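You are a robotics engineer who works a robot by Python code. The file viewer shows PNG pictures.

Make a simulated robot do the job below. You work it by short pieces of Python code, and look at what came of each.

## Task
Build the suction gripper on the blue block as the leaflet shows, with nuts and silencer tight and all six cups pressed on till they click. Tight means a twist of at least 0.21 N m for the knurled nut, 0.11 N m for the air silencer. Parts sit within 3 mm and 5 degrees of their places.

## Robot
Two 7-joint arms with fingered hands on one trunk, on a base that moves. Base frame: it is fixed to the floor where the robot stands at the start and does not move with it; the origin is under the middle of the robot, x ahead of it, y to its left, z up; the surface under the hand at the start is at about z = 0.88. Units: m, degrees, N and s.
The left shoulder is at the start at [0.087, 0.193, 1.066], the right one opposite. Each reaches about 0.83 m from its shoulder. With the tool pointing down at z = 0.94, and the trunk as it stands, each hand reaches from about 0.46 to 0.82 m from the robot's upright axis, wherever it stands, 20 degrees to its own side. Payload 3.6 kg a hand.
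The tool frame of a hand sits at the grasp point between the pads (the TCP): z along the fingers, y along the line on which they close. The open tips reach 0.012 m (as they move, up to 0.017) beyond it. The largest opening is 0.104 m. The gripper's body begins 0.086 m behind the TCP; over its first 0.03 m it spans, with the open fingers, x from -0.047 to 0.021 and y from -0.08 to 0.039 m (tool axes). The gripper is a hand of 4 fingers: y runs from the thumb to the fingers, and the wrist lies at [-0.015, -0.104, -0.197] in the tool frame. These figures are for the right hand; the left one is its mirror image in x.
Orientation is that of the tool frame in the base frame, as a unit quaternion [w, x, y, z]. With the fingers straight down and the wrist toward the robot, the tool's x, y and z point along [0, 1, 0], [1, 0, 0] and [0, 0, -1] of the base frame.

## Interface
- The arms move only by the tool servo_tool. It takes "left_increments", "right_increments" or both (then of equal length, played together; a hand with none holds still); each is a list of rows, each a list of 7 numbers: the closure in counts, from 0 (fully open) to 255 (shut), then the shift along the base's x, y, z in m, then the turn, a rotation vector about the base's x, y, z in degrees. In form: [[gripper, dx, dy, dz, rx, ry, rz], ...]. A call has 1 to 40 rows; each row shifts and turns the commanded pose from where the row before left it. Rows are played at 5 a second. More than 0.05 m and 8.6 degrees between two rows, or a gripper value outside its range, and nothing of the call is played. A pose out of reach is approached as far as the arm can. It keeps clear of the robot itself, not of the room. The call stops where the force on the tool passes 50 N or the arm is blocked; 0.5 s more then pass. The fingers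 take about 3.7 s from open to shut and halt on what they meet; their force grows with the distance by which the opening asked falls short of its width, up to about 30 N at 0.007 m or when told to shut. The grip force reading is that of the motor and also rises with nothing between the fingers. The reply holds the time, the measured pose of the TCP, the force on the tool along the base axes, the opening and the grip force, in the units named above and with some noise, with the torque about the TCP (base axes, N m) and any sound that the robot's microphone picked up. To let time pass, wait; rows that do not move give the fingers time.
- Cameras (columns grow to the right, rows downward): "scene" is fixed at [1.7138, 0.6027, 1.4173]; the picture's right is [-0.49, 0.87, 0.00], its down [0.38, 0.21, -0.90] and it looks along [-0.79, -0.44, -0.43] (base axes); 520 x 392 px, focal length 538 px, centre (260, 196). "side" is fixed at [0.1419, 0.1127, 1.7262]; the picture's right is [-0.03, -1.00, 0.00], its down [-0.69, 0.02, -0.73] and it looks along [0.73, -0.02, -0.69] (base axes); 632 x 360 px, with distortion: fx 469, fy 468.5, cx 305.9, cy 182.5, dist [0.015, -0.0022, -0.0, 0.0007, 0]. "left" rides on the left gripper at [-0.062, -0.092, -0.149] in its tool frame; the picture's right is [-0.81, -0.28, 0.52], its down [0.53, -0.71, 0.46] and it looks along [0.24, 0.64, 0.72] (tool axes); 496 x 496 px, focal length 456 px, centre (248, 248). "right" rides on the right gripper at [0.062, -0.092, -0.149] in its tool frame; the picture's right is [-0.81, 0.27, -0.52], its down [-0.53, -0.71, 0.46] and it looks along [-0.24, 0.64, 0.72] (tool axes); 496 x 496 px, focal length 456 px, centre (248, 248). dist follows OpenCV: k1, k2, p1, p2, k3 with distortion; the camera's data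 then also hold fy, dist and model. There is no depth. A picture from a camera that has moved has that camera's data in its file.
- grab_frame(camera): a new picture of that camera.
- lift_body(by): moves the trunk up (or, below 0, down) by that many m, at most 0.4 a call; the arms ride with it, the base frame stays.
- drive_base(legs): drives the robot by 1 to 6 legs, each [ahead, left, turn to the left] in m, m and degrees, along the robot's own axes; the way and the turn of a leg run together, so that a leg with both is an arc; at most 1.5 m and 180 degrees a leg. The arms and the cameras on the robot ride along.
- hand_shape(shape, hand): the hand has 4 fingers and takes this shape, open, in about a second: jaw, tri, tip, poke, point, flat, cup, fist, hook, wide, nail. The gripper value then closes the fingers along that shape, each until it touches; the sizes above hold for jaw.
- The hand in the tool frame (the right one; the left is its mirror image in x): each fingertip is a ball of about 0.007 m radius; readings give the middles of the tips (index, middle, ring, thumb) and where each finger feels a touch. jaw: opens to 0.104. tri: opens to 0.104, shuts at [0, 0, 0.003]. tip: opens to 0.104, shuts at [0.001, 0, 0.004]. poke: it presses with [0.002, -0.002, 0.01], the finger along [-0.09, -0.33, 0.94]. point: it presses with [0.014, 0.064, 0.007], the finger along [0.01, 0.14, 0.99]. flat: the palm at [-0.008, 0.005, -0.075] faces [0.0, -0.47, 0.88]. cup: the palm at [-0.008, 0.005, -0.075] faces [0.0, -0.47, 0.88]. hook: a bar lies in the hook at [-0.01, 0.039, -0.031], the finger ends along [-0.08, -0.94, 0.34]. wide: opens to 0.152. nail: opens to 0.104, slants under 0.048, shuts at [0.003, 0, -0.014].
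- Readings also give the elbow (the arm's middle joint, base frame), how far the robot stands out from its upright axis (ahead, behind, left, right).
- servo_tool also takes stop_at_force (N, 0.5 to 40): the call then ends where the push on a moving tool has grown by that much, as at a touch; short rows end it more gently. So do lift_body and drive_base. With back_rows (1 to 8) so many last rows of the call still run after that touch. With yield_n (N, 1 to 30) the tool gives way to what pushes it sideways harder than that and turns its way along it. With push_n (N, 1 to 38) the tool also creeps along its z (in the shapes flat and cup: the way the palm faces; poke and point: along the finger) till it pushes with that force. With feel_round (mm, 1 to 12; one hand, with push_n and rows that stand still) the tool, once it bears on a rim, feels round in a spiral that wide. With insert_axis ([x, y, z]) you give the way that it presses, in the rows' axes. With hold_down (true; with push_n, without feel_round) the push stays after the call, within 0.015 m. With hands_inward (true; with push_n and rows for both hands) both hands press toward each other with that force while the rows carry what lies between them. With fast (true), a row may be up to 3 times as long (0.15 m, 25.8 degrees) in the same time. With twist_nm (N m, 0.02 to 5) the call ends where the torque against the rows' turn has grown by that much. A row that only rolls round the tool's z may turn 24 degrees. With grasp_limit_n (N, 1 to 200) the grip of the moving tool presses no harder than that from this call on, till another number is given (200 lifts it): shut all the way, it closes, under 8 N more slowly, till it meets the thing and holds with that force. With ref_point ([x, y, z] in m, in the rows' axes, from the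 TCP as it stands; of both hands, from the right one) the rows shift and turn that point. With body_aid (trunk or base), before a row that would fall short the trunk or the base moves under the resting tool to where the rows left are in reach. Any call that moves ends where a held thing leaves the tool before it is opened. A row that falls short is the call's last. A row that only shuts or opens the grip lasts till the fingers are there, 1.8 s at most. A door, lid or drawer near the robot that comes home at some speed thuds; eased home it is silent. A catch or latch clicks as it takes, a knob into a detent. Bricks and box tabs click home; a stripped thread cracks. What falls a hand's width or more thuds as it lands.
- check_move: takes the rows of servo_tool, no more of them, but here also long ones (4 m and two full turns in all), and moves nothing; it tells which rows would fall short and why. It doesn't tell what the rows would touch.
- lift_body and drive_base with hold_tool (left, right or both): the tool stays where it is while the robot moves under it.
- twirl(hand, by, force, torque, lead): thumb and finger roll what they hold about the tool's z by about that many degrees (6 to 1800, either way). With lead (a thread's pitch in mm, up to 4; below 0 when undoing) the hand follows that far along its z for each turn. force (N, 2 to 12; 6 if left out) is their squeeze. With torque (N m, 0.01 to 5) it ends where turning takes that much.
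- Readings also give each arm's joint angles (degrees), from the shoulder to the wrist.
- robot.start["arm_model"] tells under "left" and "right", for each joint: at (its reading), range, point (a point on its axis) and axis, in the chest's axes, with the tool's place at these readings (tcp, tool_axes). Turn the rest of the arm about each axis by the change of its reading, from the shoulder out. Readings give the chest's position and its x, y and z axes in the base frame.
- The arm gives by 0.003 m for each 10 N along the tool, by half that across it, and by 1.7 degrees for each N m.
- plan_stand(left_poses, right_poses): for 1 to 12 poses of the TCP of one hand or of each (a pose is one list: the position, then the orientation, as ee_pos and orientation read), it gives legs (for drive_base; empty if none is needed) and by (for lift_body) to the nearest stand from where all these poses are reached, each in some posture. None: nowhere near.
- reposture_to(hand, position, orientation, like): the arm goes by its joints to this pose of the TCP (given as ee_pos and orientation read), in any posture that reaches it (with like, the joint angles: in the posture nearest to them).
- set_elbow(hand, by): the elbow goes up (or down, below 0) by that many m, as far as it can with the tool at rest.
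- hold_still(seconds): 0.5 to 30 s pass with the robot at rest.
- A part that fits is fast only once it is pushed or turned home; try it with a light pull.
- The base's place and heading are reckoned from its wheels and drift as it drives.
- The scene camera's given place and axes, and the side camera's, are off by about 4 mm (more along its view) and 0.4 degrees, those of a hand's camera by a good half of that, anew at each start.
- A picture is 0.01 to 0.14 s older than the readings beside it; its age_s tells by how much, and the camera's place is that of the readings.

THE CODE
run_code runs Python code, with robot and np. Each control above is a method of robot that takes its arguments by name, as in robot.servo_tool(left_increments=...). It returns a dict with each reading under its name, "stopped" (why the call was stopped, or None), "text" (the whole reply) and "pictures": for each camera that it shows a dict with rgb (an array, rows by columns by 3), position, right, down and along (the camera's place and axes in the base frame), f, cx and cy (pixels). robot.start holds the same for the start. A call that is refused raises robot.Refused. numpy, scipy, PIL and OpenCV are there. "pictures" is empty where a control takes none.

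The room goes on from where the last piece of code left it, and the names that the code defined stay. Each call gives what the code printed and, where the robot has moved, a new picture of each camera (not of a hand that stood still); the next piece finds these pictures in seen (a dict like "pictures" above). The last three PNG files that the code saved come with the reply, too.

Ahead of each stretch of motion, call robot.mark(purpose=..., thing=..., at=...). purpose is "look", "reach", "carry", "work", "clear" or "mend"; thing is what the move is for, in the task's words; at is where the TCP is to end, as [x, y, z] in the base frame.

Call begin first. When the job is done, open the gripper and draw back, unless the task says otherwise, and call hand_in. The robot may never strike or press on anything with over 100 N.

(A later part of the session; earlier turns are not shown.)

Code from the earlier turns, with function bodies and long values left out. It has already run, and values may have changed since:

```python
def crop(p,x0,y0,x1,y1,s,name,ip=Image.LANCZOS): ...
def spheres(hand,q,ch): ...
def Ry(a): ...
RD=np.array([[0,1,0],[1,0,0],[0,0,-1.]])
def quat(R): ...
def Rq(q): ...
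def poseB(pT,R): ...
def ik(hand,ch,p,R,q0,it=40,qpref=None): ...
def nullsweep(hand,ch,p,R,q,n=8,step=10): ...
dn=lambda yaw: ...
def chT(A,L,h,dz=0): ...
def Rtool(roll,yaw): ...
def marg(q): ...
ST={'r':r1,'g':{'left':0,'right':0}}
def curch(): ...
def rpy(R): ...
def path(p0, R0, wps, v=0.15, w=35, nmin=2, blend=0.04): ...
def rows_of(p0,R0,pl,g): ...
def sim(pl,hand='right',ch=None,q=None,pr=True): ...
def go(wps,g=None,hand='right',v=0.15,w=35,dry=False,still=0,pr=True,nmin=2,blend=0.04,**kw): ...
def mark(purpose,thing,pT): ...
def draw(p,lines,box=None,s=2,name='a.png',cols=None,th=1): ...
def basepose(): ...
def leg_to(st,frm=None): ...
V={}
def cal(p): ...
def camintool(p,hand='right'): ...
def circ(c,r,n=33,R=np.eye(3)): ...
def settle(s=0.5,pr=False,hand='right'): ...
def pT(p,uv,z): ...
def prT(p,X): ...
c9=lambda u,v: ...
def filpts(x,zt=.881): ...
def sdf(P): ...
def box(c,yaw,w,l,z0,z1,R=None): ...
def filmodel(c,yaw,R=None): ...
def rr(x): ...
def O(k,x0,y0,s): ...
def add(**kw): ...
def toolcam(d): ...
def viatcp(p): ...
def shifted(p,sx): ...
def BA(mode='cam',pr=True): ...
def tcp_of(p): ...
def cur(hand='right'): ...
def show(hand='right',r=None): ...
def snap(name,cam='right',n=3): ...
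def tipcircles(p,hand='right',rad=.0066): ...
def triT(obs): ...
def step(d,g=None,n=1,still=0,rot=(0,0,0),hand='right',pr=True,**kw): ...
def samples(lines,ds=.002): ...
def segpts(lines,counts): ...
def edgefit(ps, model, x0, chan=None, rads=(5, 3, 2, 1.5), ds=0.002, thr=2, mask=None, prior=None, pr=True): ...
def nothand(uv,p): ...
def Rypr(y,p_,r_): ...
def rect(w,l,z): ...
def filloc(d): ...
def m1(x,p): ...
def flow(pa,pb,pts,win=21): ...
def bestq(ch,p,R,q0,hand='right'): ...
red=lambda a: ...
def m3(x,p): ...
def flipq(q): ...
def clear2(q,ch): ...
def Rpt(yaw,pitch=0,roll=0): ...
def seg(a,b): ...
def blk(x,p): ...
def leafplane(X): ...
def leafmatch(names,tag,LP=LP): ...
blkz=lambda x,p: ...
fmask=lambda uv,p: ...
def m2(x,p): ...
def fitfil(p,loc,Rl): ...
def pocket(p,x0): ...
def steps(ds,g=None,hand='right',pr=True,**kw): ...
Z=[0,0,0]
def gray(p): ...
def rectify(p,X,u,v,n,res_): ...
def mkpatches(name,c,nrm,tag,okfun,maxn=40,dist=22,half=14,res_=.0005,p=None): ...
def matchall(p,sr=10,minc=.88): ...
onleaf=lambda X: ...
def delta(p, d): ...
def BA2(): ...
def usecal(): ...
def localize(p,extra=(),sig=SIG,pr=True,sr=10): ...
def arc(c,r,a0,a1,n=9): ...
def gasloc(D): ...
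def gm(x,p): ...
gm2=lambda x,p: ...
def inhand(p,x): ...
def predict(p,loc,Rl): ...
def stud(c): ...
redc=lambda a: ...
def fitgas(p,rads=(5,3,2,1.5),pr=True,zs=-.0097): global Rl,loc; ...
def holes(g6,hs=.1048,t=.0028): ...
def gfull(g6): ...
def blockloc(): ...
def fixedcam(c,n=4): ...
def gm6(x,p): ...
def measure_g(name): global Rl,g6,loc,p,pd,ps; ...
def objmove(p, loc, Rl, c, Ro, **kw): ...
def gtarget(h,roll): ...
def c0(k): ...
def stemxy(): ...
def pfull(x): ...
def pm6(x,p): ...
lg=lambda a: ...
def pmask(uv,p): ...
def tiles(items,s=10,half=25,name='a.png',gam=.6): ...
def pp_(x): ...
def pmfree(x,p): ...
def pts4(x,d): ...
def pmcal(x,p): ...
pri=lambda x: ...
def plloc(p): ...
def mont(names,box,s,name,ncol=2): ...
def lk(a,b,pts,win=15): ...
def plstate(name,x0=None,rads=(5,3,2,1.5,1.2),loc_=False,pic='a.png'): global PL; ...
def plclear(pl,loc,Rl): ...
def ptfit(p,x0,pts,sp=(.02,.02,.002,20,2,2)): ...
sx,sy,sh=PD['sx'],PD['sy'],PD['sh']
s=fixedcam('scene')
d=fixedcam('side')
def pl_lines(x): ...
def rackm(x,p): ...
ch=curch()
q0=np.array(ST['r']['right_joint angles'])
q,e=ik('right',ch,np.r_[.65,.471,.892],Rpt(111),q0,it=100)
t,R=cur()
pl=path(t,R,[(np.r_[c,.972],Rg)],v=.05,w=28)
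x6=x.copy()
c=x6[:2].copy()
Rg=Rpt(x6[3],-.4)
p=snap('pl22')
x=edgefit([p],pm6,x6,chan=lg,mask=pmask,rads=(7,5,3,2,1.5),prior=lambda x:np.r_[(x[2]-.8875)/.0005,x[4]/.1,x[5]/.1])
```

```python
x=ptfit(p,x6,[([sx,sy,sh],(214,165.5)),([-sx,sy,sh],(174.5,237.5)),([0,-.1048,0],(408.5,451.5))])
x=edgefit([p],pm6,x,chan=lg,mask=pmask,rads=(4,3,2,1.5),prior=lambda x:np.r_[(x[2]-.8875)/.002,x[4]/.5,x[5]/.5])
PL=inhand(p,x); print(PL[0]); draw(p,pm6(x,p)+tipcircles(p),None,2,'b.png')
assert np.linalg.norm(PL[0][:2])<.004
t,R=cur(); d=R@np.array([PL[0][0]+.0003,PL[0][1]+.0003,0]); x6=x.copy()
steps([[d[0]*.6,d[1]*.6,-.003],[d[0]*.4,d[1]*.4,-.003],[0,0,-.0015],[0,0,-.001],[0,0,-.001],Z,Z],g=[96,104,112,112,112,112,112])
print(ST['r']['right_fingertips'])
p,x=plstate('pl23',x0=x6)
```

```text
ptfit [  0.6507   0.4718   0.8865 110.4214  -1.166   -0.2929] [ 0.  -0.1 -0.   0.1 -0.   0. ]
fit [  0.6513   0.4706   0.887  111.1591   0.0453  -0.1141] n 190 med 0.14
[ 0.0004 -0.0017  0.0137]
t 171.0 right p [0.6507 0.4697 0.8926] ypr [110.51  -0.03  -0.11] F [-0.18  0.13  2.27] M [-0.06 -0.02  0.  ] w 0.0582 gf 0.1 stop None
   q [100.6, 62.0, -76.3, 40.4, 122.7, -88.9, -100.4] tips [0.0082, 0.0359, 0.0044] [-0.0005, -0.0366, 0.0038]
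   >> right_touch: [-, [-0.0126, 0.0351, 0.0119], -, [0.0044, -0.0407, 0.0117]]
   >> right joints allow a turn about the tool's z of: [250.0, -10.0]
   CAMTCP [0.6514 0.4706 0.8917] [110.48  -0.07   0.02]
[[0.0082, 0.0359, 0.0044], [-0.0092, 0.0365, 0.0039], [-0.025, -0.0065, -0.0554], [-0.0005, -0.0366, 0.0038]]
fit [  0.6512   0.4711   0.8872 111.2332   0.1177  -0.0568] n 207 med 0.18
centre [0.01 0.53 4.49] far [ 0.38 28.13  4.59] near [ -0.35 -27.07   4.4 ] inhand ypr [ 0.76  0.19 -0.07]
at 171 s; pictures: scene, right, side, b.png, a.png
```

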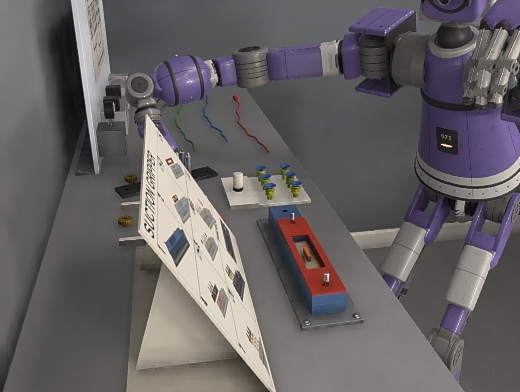

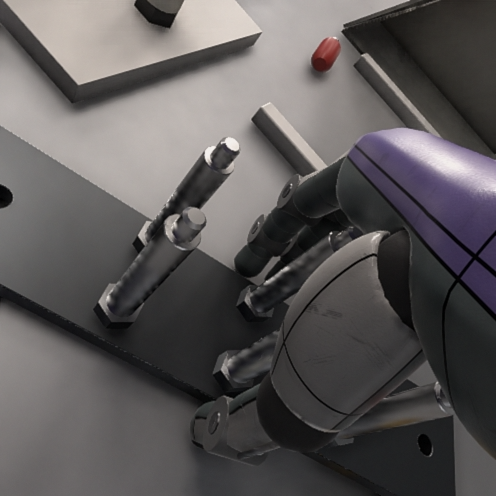

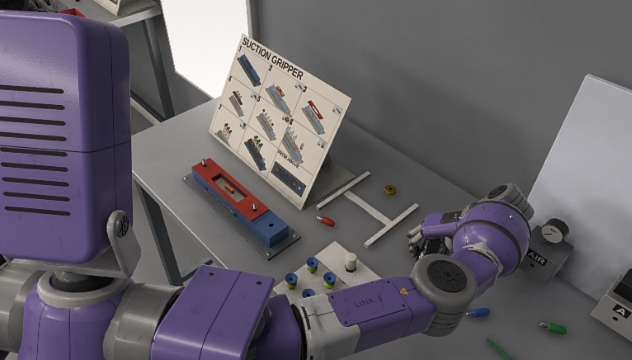

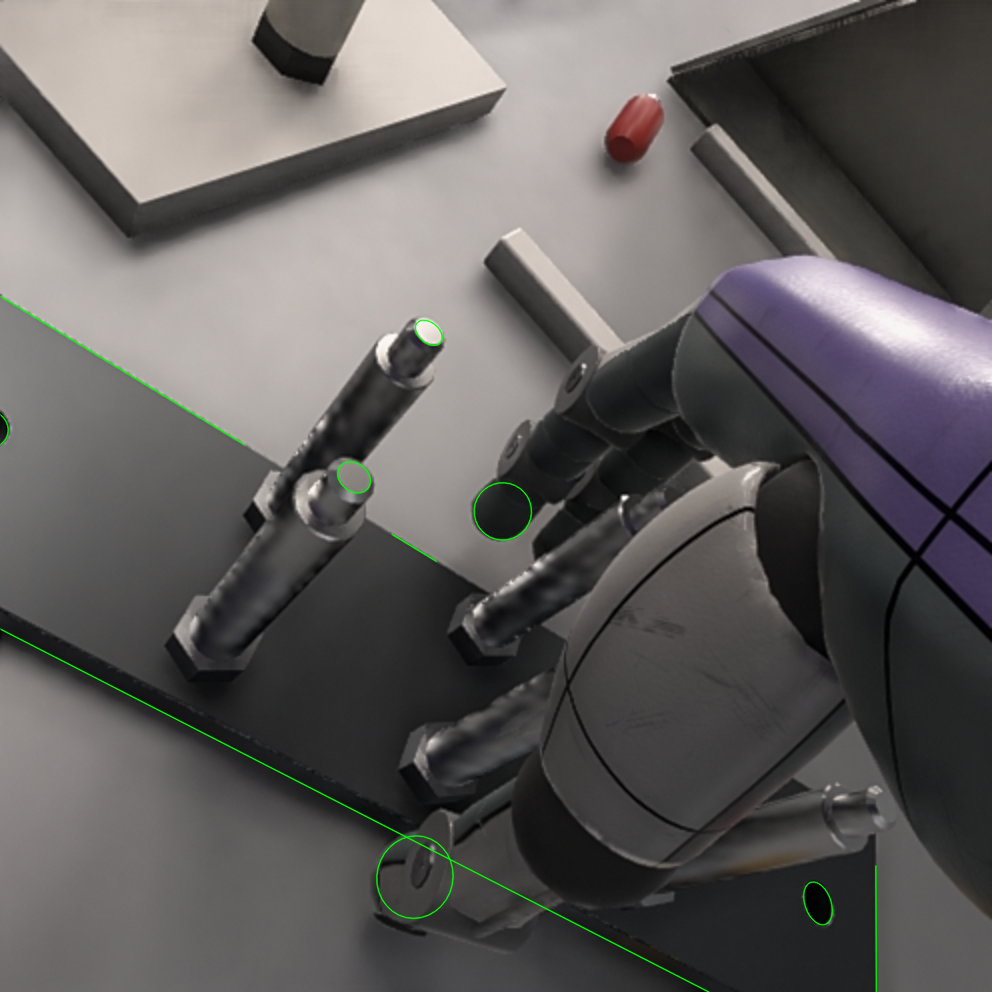

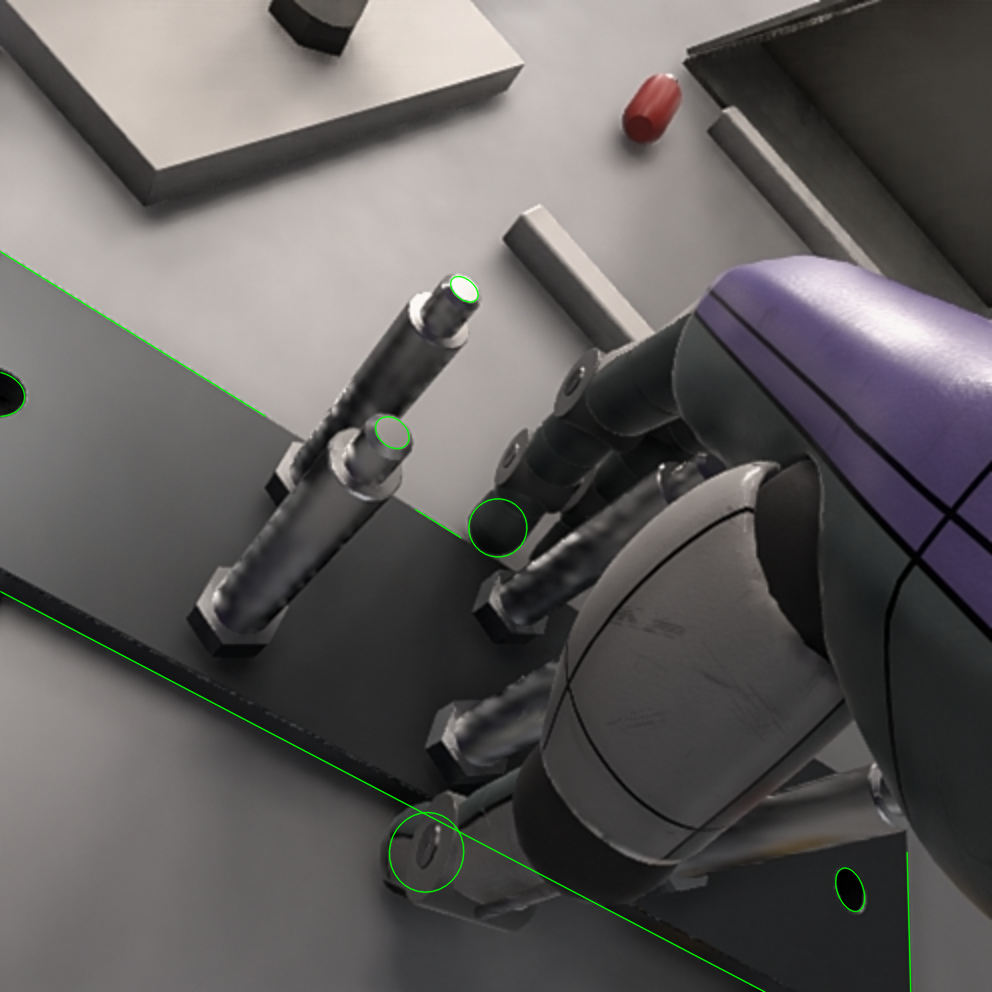

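```python
mark('mend','stem plate',[.692,.590,.909])
steps([Z,Z,Z],g=255,grasp_limit_n=10,pr=False)
t,R=cur()
Wp=[(t+[.003,.005,.0008],Rpt(110,0)),([.691,.547,t[2]+.0008],Rpt(92,0))]
go(Wp,v=.05,w=15,dry=True)
go(Wp,v=.05,w=15,still=2); print(ST['r']['right_fingertips'])
p,x=plstate('pl24',rads=(7,5,3,2,1.5,1.2))
```

```text
sim rows 11 worst (-0.003, 'air', 'wrist', 0) err 0.0002 marg 26 q [103.  55. -77.  39. 121. -75. -80.]
every row is in reach
t 175.5 right p [0.6892 0.5464 0.8971] ypr [92.23 -0.21  0.09] F [-1.11 -3.01  8.71] M [ 0.13  0.02 -0.01] w 0.0441 gf 10.6 stop None
   q [102.2, 54.7, -74.4, 38.6, 119.1, -76.2, -80.3] tips [0.0075, 0.0261, 0.0031] [0.0009, -0.0309, 0.0027]
   >> right_touch: [[0.0083, 0.0252, 0.01], [-0.0065, 0.0257, 0.0103], -, [0.0011, -0.0263, 0.0049]]
   >> right joints allow a turn about the tool's z of: [190.0, 0.0]
   CAMTCP [0.6916 0.546  0.8956] [92.16 -0.19 -0.  ]
[[0.0075, 0.0261, 0.0031], [-0.0074, 0.0283, 0.0029], [-0.0244, -0.0039, -0.0642], [0.0009, -0.0309, 0.0027]]
fit [ 0.6895  0.5433  0.8971 93.5094 -1.6111  1.6692] n 89 med 0.36
centre [ 2.24 -2.59 -1.55] far [ 2.89 24.99 -2.23] near [  1.6  -30.18  -0.86] inhand ypr [ 1.34 -1.42  1.68]
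at 175 s; pictures: scene, right, side, a.png
```

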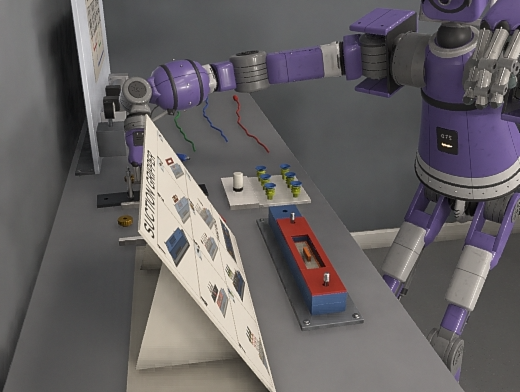

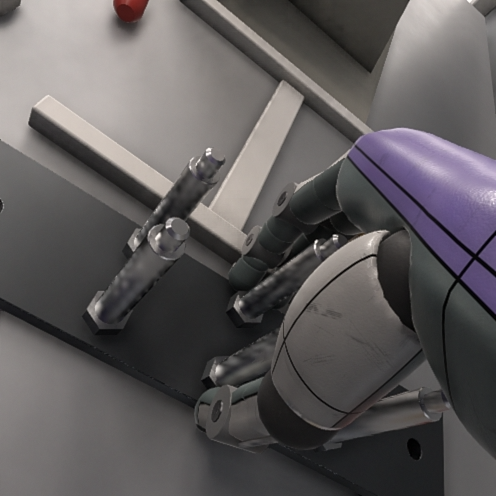

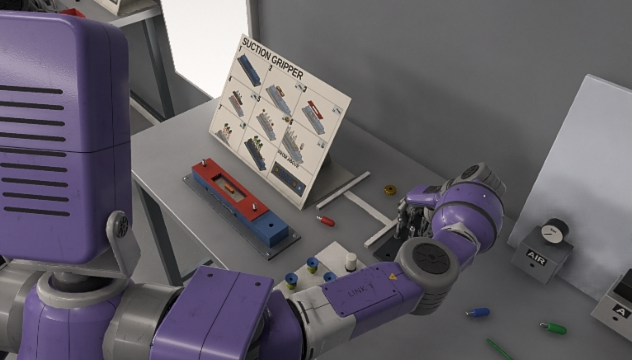

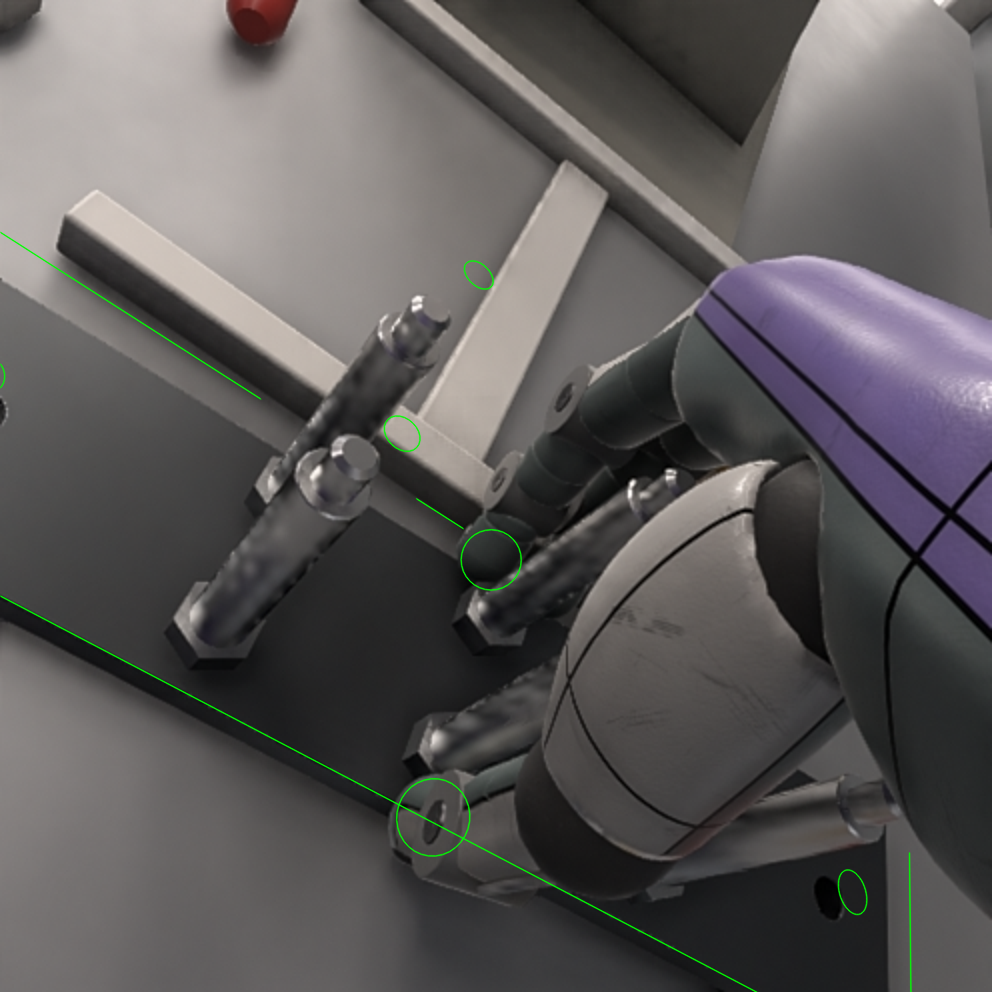

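```python
x=ptfit(p,np.array([.691,.546,.8875,92,0,0]),[([sx,sy,sh],(217,156)),([-sx,sy,sh],(178,228.5)),([0,-.1048,0],(414.5,449))])
x=edgefit([p],pm6,x,chan=lg,mask=pmask,rads=(4,3,2,1.5),prior=lambda x:np.r_[(x[2]-.8875)/.002,x[4]/.5,x[5]/.5]); PL=inhand(p,x); print(PL[0])
print('bar',pT(p,(48.5,95),.8906),pT(p,(32,109.5),.8906),pT(p,(209.5,208.5),.8906),'cross',pT(p,(283,79.5),.884),pT(p,(304.5,97.5),.884),pT(p,(209.5,208.5),.884),pT(p,(242,229.5),.884))
draw(p,pm6(x,p)+tipcircles(p),None,2,'b.png')
assert abs(PL[0][0])<.002
steps([Z,Z,[0,0,.002],[0,0,.002],[0,0,.002],[0,0,.003],[0,0,.004],[0,0,.004],[0,0,.003],[0,0,.002]],g=255,grasp_limit_n=20); print(ST['r']['right_fingertips'])
PL=(np.array([PL[0][0],0.0002,.0112]),RD@Rypr(.6,2.3,.3))
p,x=plstate('pl25',rads=(7,5,3,2,1.5,1.2))
```

```text
ptfit [ 0.6899  0.5445  0.8862 92.851  -0.4138 -0.232 ] [-0.2 -0.3  0.2  0.2  0.   0.1]
fit [ 0.6899  0.5444  0.8864 92.9115  0.029  -0.0922] n 179 med 0.12
[ 0.0018 -0.0016  0.0092]
bar [0.5707 0.5961 0.8906] [0.5711 0.5841 0.8906] [0.654  0.5963 0.8906] cross [0.6548 0.7415 0.884 ] [0.674  0.7411 0.884 ] [0.6549 0.6025 0.884 ] [0.6741 0.6037 0.884 ]
t 177.8 right p [0.6906 0.5471 0.9143] ypr [92.33  0.05  0.11] F [ 0.34  1.16 -4.  ] M [0.01 0.02 0.02] w 0.0391 gf 20.2 stop None
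   q [103.9, 56.0, -74.0, 41.3, 117.7, -77.5, -77.8] tips [0.0086, 0.0266, 0.0046] [0.0002, -0.0283, 0.0034]
   >> right_touch: [[0.01, 0.025, 0.0081], [-0.0063, 0.0279, 0.0125], -, [-0.0002, -0.025, 0.0041]]
   >> right joints allow a turn about the tool's z of: [190.0, -10.0]
   CAMTCP [0.6892 0.5454 0.9139] [92.31  0.1   0.16]
[[0.0086, 0.0266, 0.0046], [-0.0092, 0.0288, 0.0033], [-0.0243, -0.0034, -0.0655], [0.0002, -0.0283, 0.0034]]
fit [ 0.6877  0.5455  0.9037 93.1534  1.6094 -0.2778] n 188 med 0.19
centre [ 1.43  0.13 10.15] far [ 1.84 27.72 10.88] near [  1.02 -27.46   9.42] inhand ypr [ 0.84  1.51 -0.44]
at 178 s; pictures: scene, right, side, b.png, a.png
```

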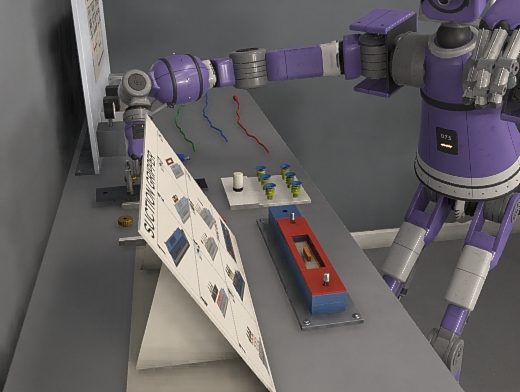

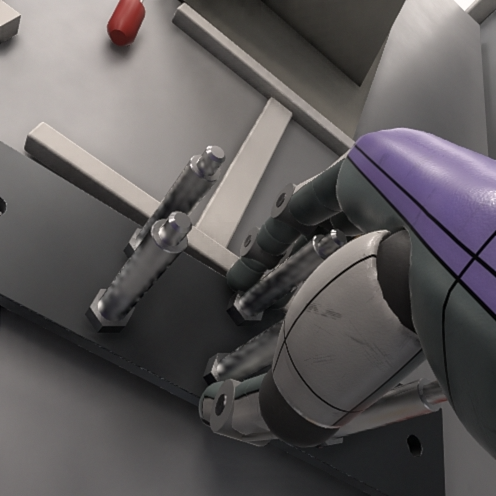

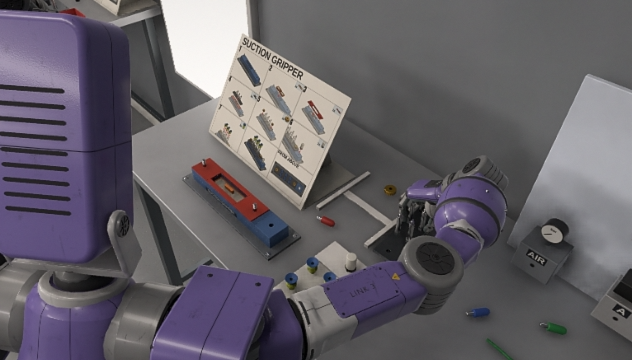

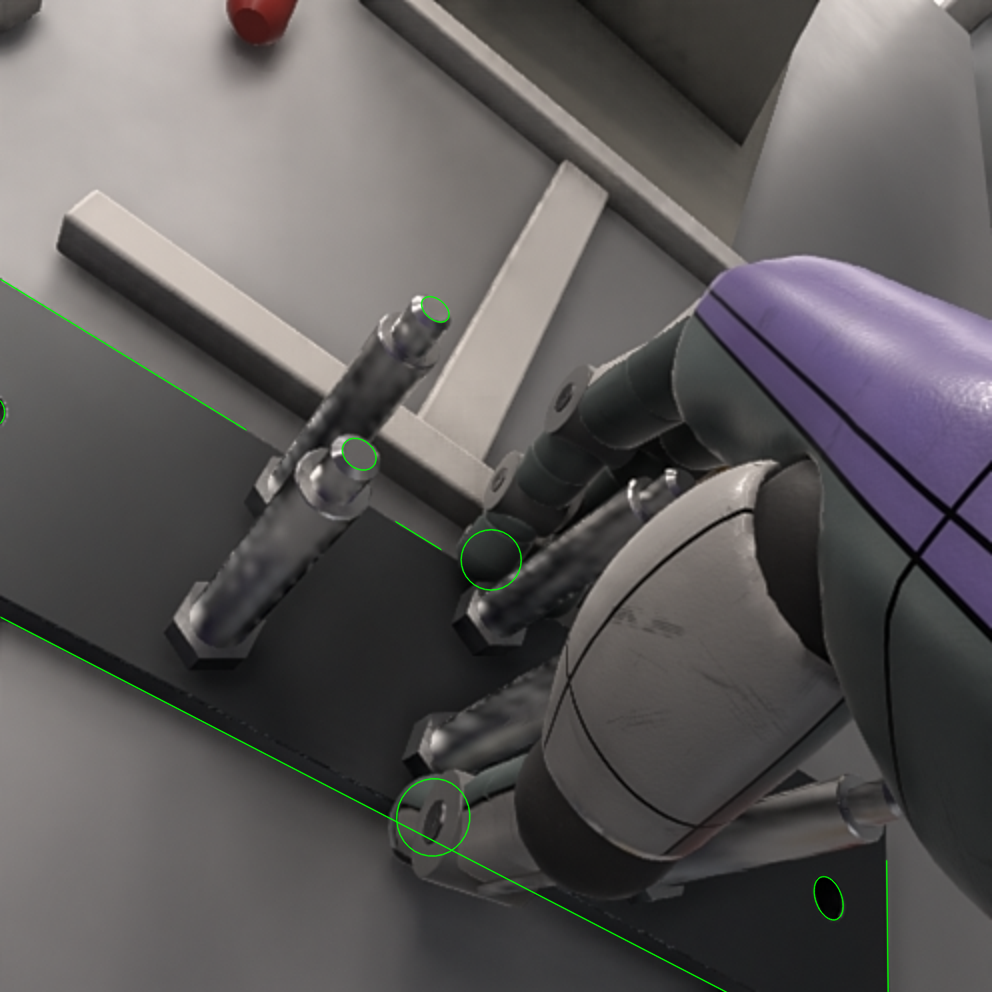

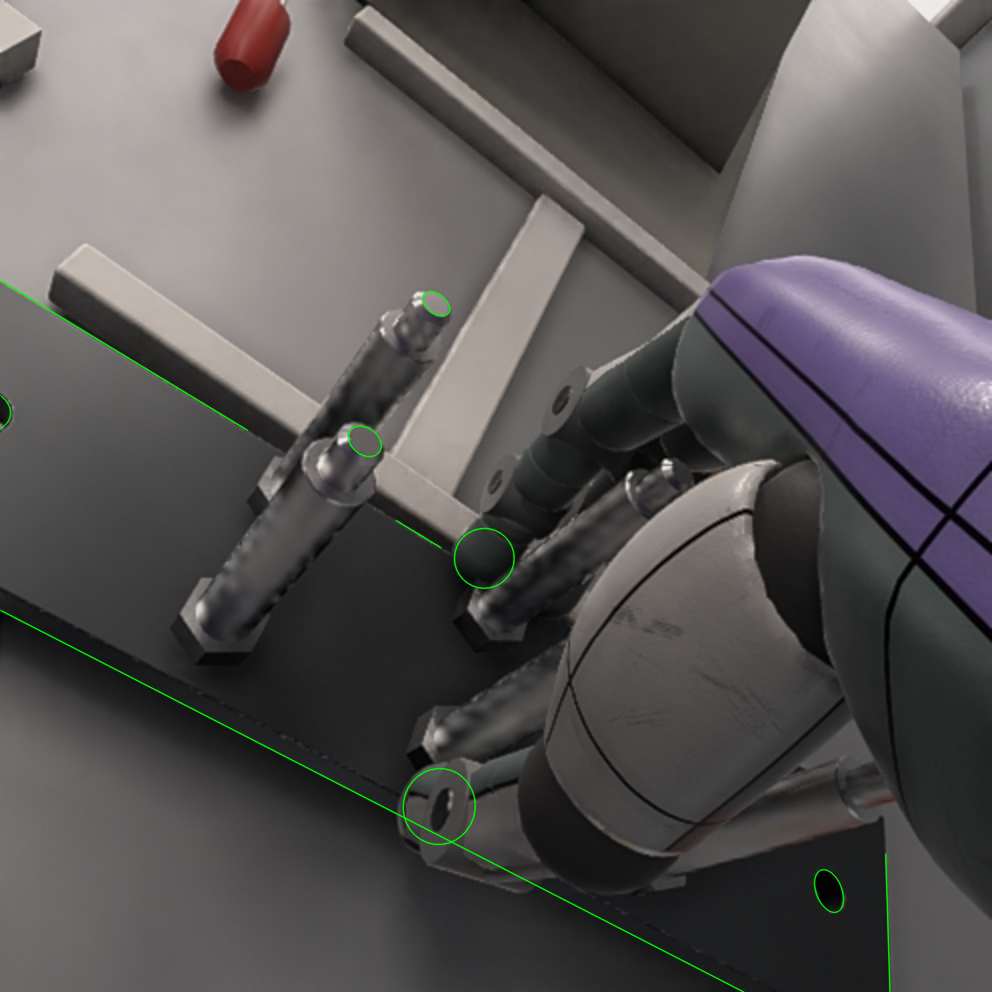

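```python
b1,b2=pT(p,(43.5,121.7),.890),pT(p,(26.5,135),.890); b3=pT(p,(197,227),.890); print(b1,b2,b3)
Lb=b3[1]-.006; dL=Lb-x[1]; print(dL); assert .04<dL<.049
w_=np.array([1,2.2,3,3,3,3,2.2,1]); w_/=w_.sum()
steps([[.0065*k,dL*k,0] for k in w_]+[[0,0,-.002],[0,0,-.002],[0,0,-.002],[0,0,-.001],Z,Z]); print(ST['r']['right_fingertips'])
p,x=plstate('pl26',rads=(7,5,3,2,1.5,1.2))
```

```text
[0.5682 0.5974 0.89  ] [0.5678 0.5856 0.89  ] [0.6531 0.5979 0.89  ]
0.04644475641114998
t 180.8 right p [0.6957 0.5949 0.9095] ypr [92.33 -0.06  0.15] F [-0.21  0.6   1.27] M [0.01 0.01 0.04] w 0.0383 gf 20.0 stop None
   q [106.6, 48.4, -77.8, 34.4, 119.0, -75.9, -77.7] tips [0.0086, 0.0266, 0.0046] [0.0002, -0.0283, 0.0034]
   >> right_touch: [[0.0097, 0.025, 0.0078], [-0.005, 0.0278, 0.0121], -, [0.0021, -0.0247, 0.0027]]
   >> right joints allow a turn about the tool's z of: [180.0, 0.0]
   CAMTCP [0.6962 0.5925 0.9089] [92.34 -0.01  0.15]
[[0.0086, 0.0266, 0.0046], [-0.0092, 0.0288, 0.0033], [-0.0243, -0.0034, -0.0655], [0.0002, -0.0283, 0.0034]]
fit [ 0.6944  0.5928  0.8986 92.6983  2.1332  0.0836] n 195 med 0.2
centre [ 1.81  0.37 10.27] far [ 1.98 27.95 11.3 ] near [  1.64 -27.21   9.24] inhand ypr [ 0.35  2.14 -0.07]
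at 181 s; pictures: scene, right, side, a.png
```

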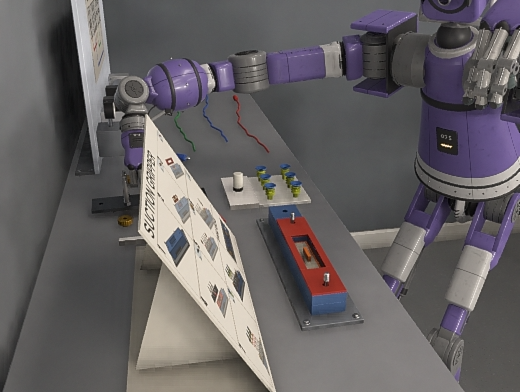

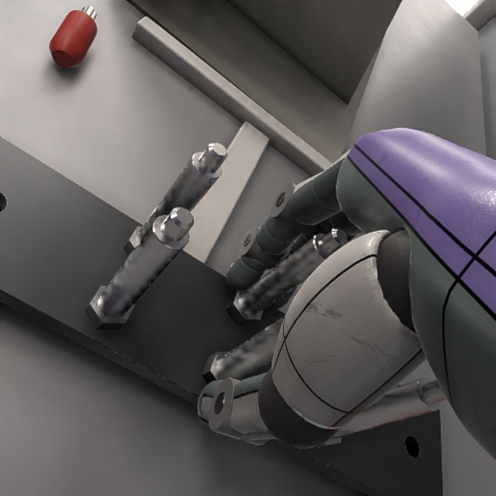

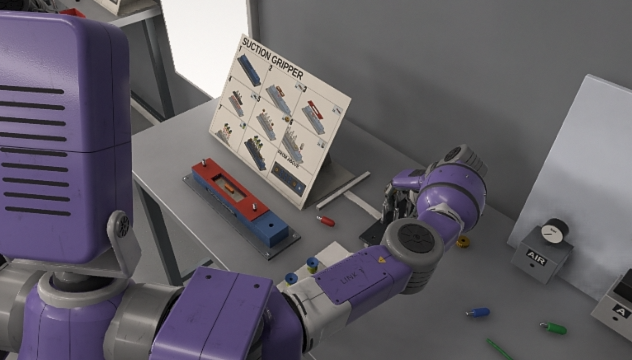

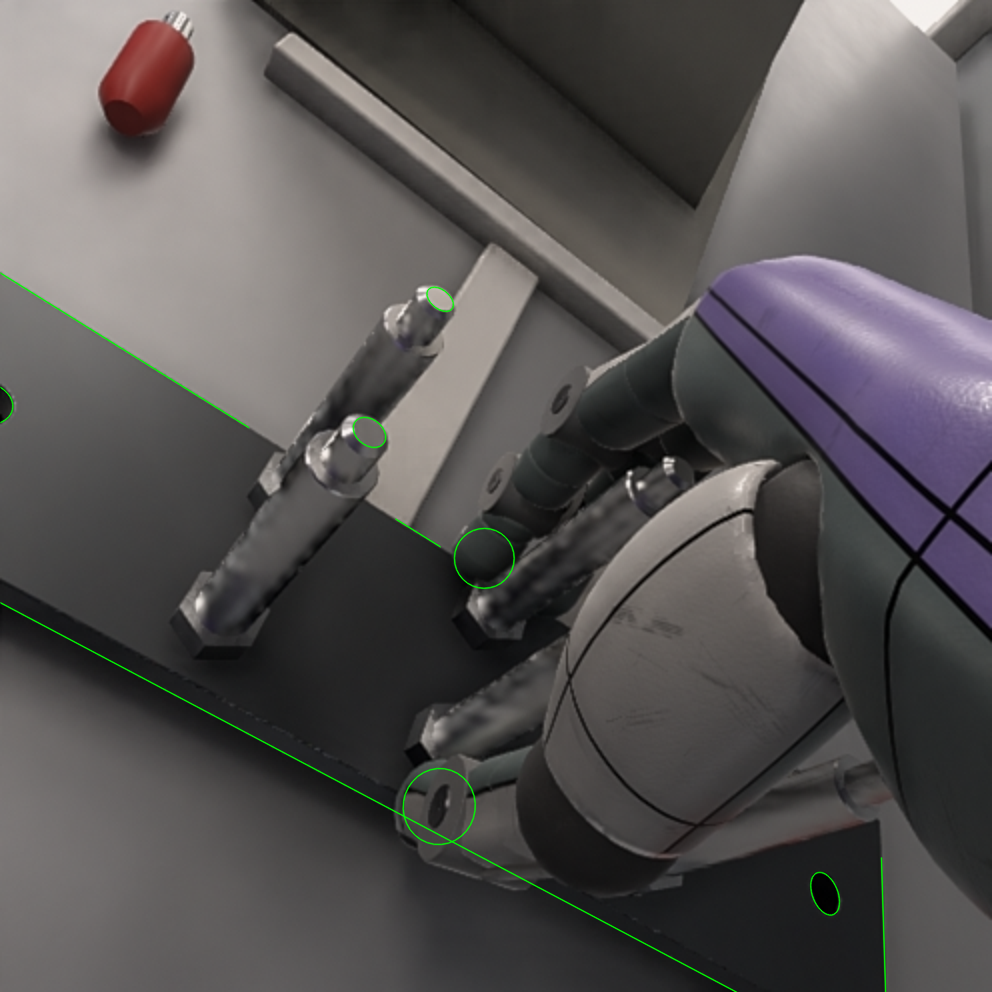

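```python
q25=cal(V['pl25'])
for a,b in [((146.5,16.5),(185.5,3)),((137.5,21),(177,7)),((247,121.5),(271,97)),((269,139),(292.5,114))]: print(pT(p,a,.888)-pT(q25,b,.888))
off=np.mean([pT(p,a,.884)-pT(q25,b,.884) for a,b in [((247,121.5),(271,97)),((269,139),(292.5,114))]],0); print('off centre',x[1]-(Lb+off[1]))
assert abs(x[1]-(Lb+off[1]))<.0035
steps([Z]*8,g=[165,155,145,135,120,104,100,100]); print(ST['r']['right_fingertips'])
p,x=plstate('pl27',x0=np.r_[x[:4],0,0],rads=(5,3,2,1.5,1.2))
```

```text
[-0.0001 -0.0029  0.    ]
[ 0.0003 -0.0014  0.    ]
[0.0012 0.0005 0.    ]
[-0.0006 -0.0001  0.    ]
off centre 0.0015248798585325574
t 183.6 right p [0.6955 0.5947 0.9096] ypr [92.33  0.05  0.11] F [-0.21  0.1  -0.18] M [ 0.04 -0.   -0.02] w 0.0611 gf 0.0 stop None
   q [106.6, 48.5, -77.8, 34.7, 118.9, -75.8, -77.4] tips [0.0076, 0.0384, 0.0037] [0.0008, -0.0392, 0.0028]
   >> right joints allow a turn about the tool's z of: [180.0, 0.0]
   CAMTCP [0.6961 0.5923 0.9089] [92.33  0.11  0.14]
[[0.0076, 0.0384, 0.0037], [-0.0087, 0.0381, 0.0042], [-0.0249, -0.007, -0.0551], [0.0008, -0.0392, 0.0028]]
fit [ 0.6943  0.592   0.8985 92.0433  0.1412 -0.0141] n 191 med 0.19
centre [ 1.81 -0.18 10.41] far [ 1.67 27.42 10.43] near [  1.95 -27.78  10.4 ] inhand ypr [-0.29  0.03 -0.16]
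at 184 s; pictures: scene, right, side, a.png
```

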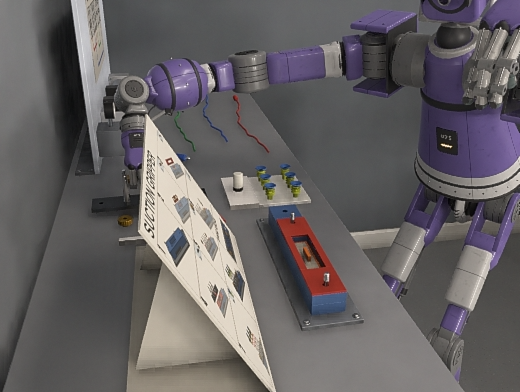

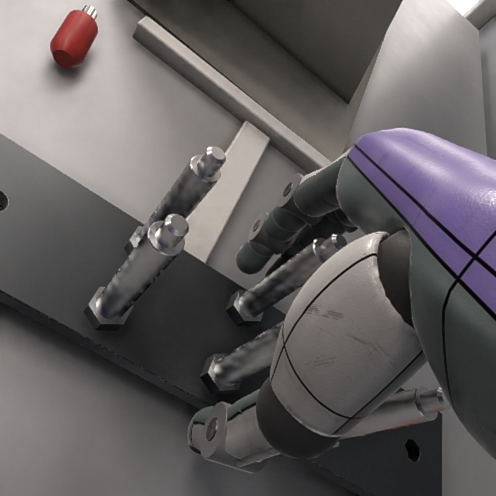

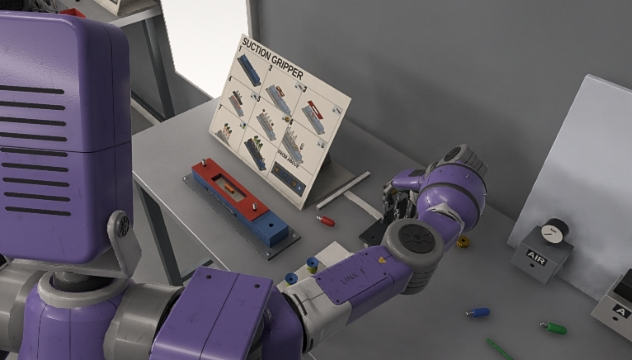

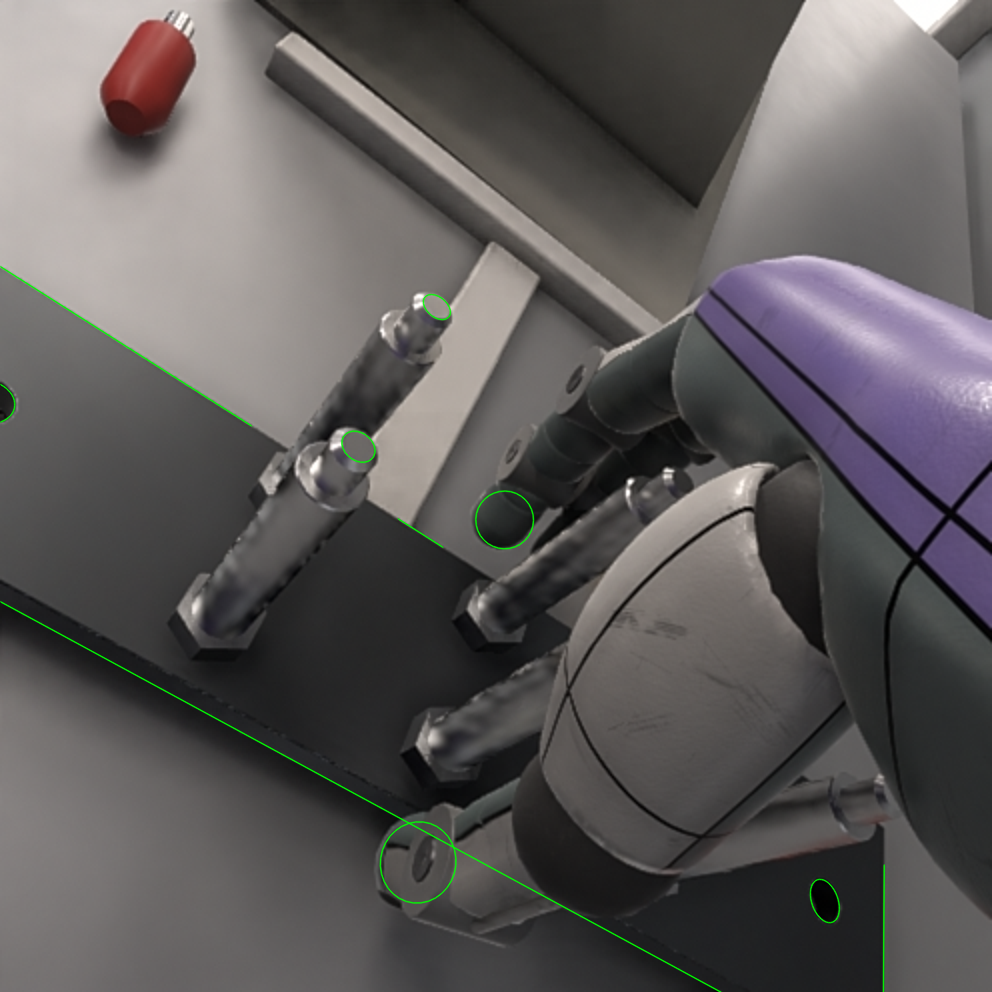

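```python
x6=x.copy(); t,R=cur(); d=R@np.array([.0015,0,0])
mark('reach','stem plate',[x6[0],x6[1],.893])
steps([[d[0]*.5,d[1]*.5,-.004],[d[0]*.5,d[1]*.5,-.004],[0,0,-.002],[0,0,-.002],Z,Z],stop_at_force=2.5); print(ST['r']['right_fingertips'])
p,x=plstate('pl28',x0=x6,rads=(7,5,3,2,1.5,1.2))
crop(np.clip(255*(p['rgb']/140)**.7,0,255),280,150,420,290,7,'b.png')
```

```text
t 185.0 right p [0.695  0.5926 0.8972] ypr [92.33  0.05  0.11] F [0.11 0.31 0.25] M [-0.01 -0.01  0.  ] w 0.0611 gf 0.0 stop None
   q [104.8, 48.2, -77.2, 34.3, 119.0, -74.8, -78.5] tips [0.0076, 0.0384, 0.0037] [0.0008, -0.0392, 0.0028]
   >> right joints allow a turn about the tool's z of: [180.0, 0.0]
   CAMTCP [0.6955 0.5909 0.8947] [92.23  0.04  0.06]
[[0.0076, 0.0384, 0.0037], [-0.0087, 0.0381, 0.0042], [-0.0249, -0.007, -0.0551], [0.0008, -0.0392, 0.0028]]
fit [ 0.6949  0.5913  0.8987 91.9017  0.0418 -0.1196] n 205 med 0.19
centre [ 0.55  0.42 -4.06] far [ 0.39 28.02 -4.06] near [  0.71 -27.18  -4.06] inhand ypr [-0.32  0.   -0.18]
at 185 s; pictures: scene, right, side, a.png, b.png
```

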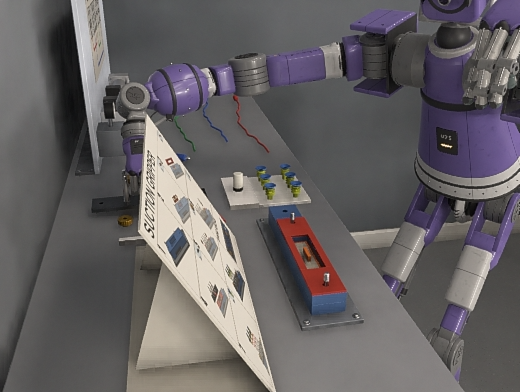

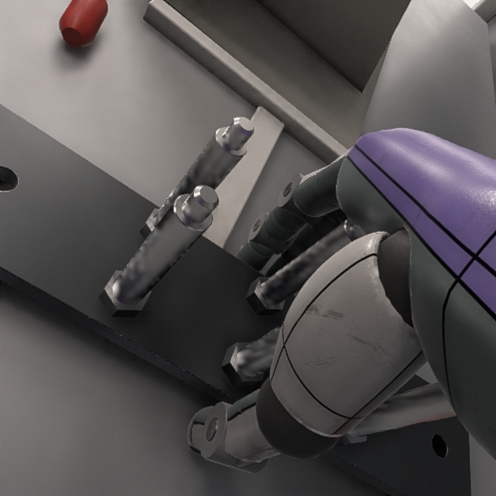

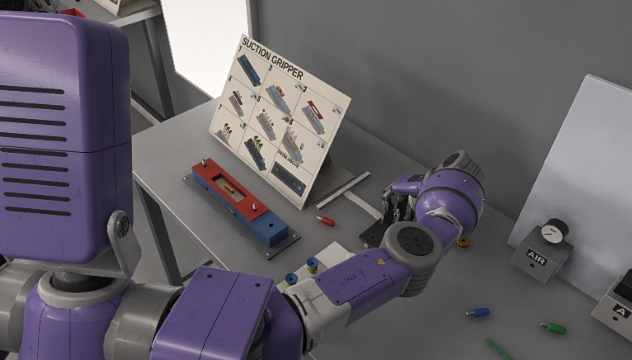

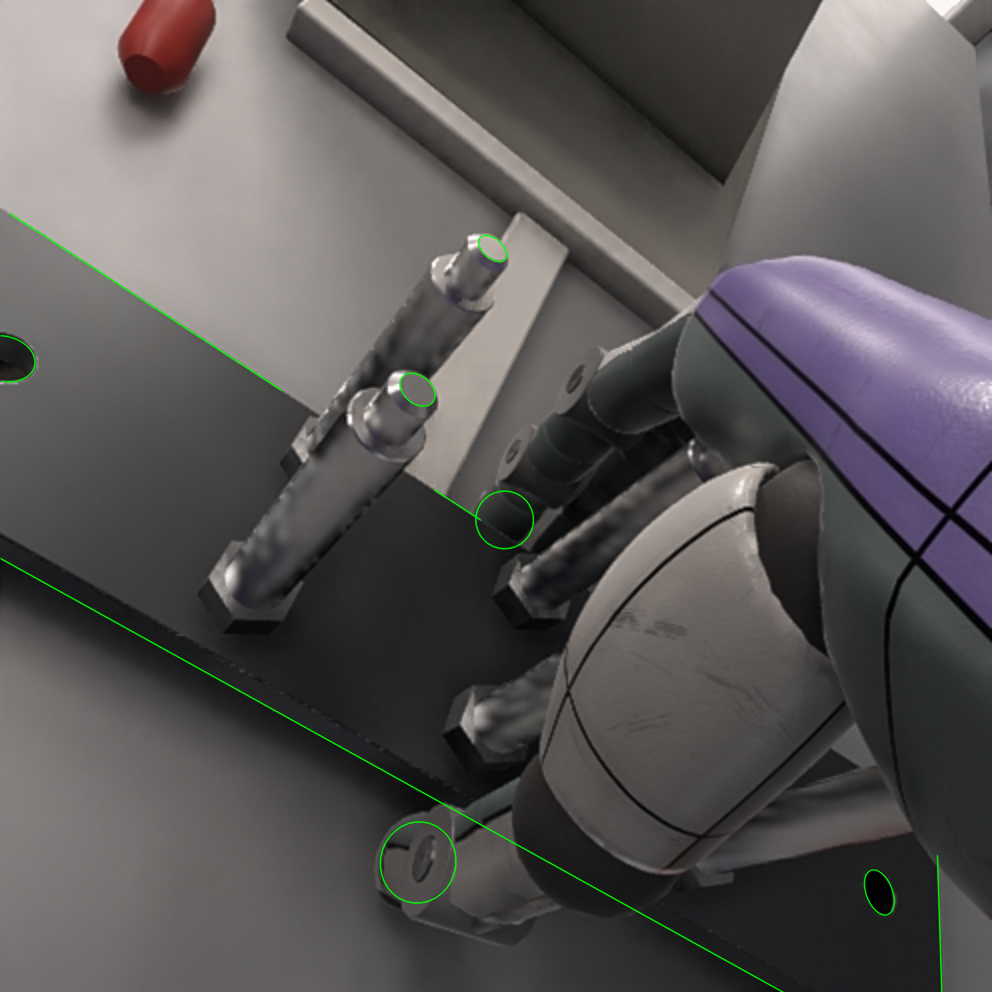

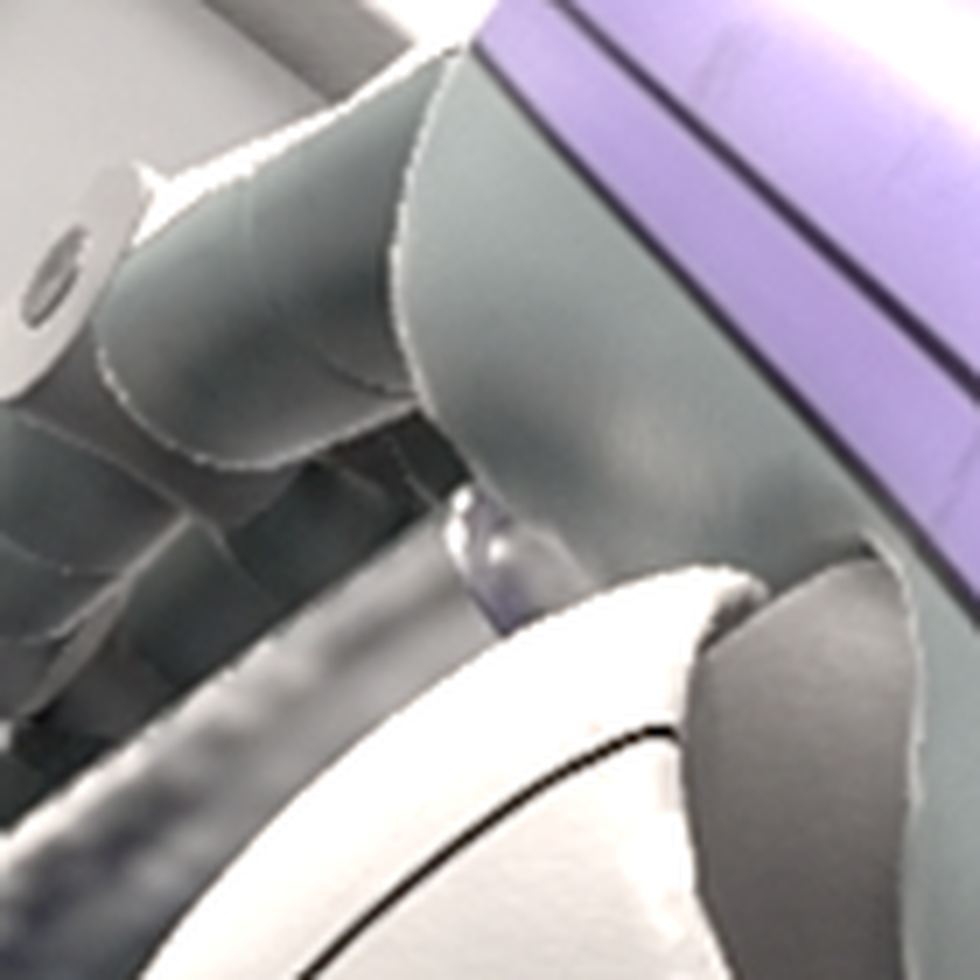

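```python
steps([[0,0,-.001],[0,0,-.001],Z,Z],g=[106,110,110,110],stop_at_force=2.5); print(ST['r']['right_fingertips'])
p,x=plstate('pl29',x0=x,rads=(5,3,2,1.5,1.2))
```

```text
t 186.0 right p [0.6952 0.5941 0.8939] ypr [92.33  0.05  0.11] F [-0.56 -0.03  0.06] M [0.02 0.01 0.03] w 0.0591 gf 0.0 stop None
   q [104.5, 48.1, -77.1, 34.1, 119.1, -74.7, -78.7] tips [0.0079, 0.0368, 0.0037] [0.0005, -0.0379, 0.0034]
   >> right joints allow a turn about the tool's z of: [180.0, 0.0]
   CAMTCP [0.6957 0.5929 0.8925] [92.3   0.12  0.15]
[[0.0079, 0.0368, 0.0037], [-0.0086, 0.0369, 0.0033], [-0.0249, -0.007, -0.0551], [0.0005, -0.0379, 0.0034]]
fit [ 0.6952  0.5932  0.8987 91.9871  0.094  -0.0347] n 198 med 0.18
centre [ 0.5   0.33 -6.19] far [ 0.36 27.93 -6.2 ] near [  0.65 -27.27  -6.18] inhand ypr [-0.31 -0.03 -0.18]
at 186 s; pictures: scene, side, a.png
```

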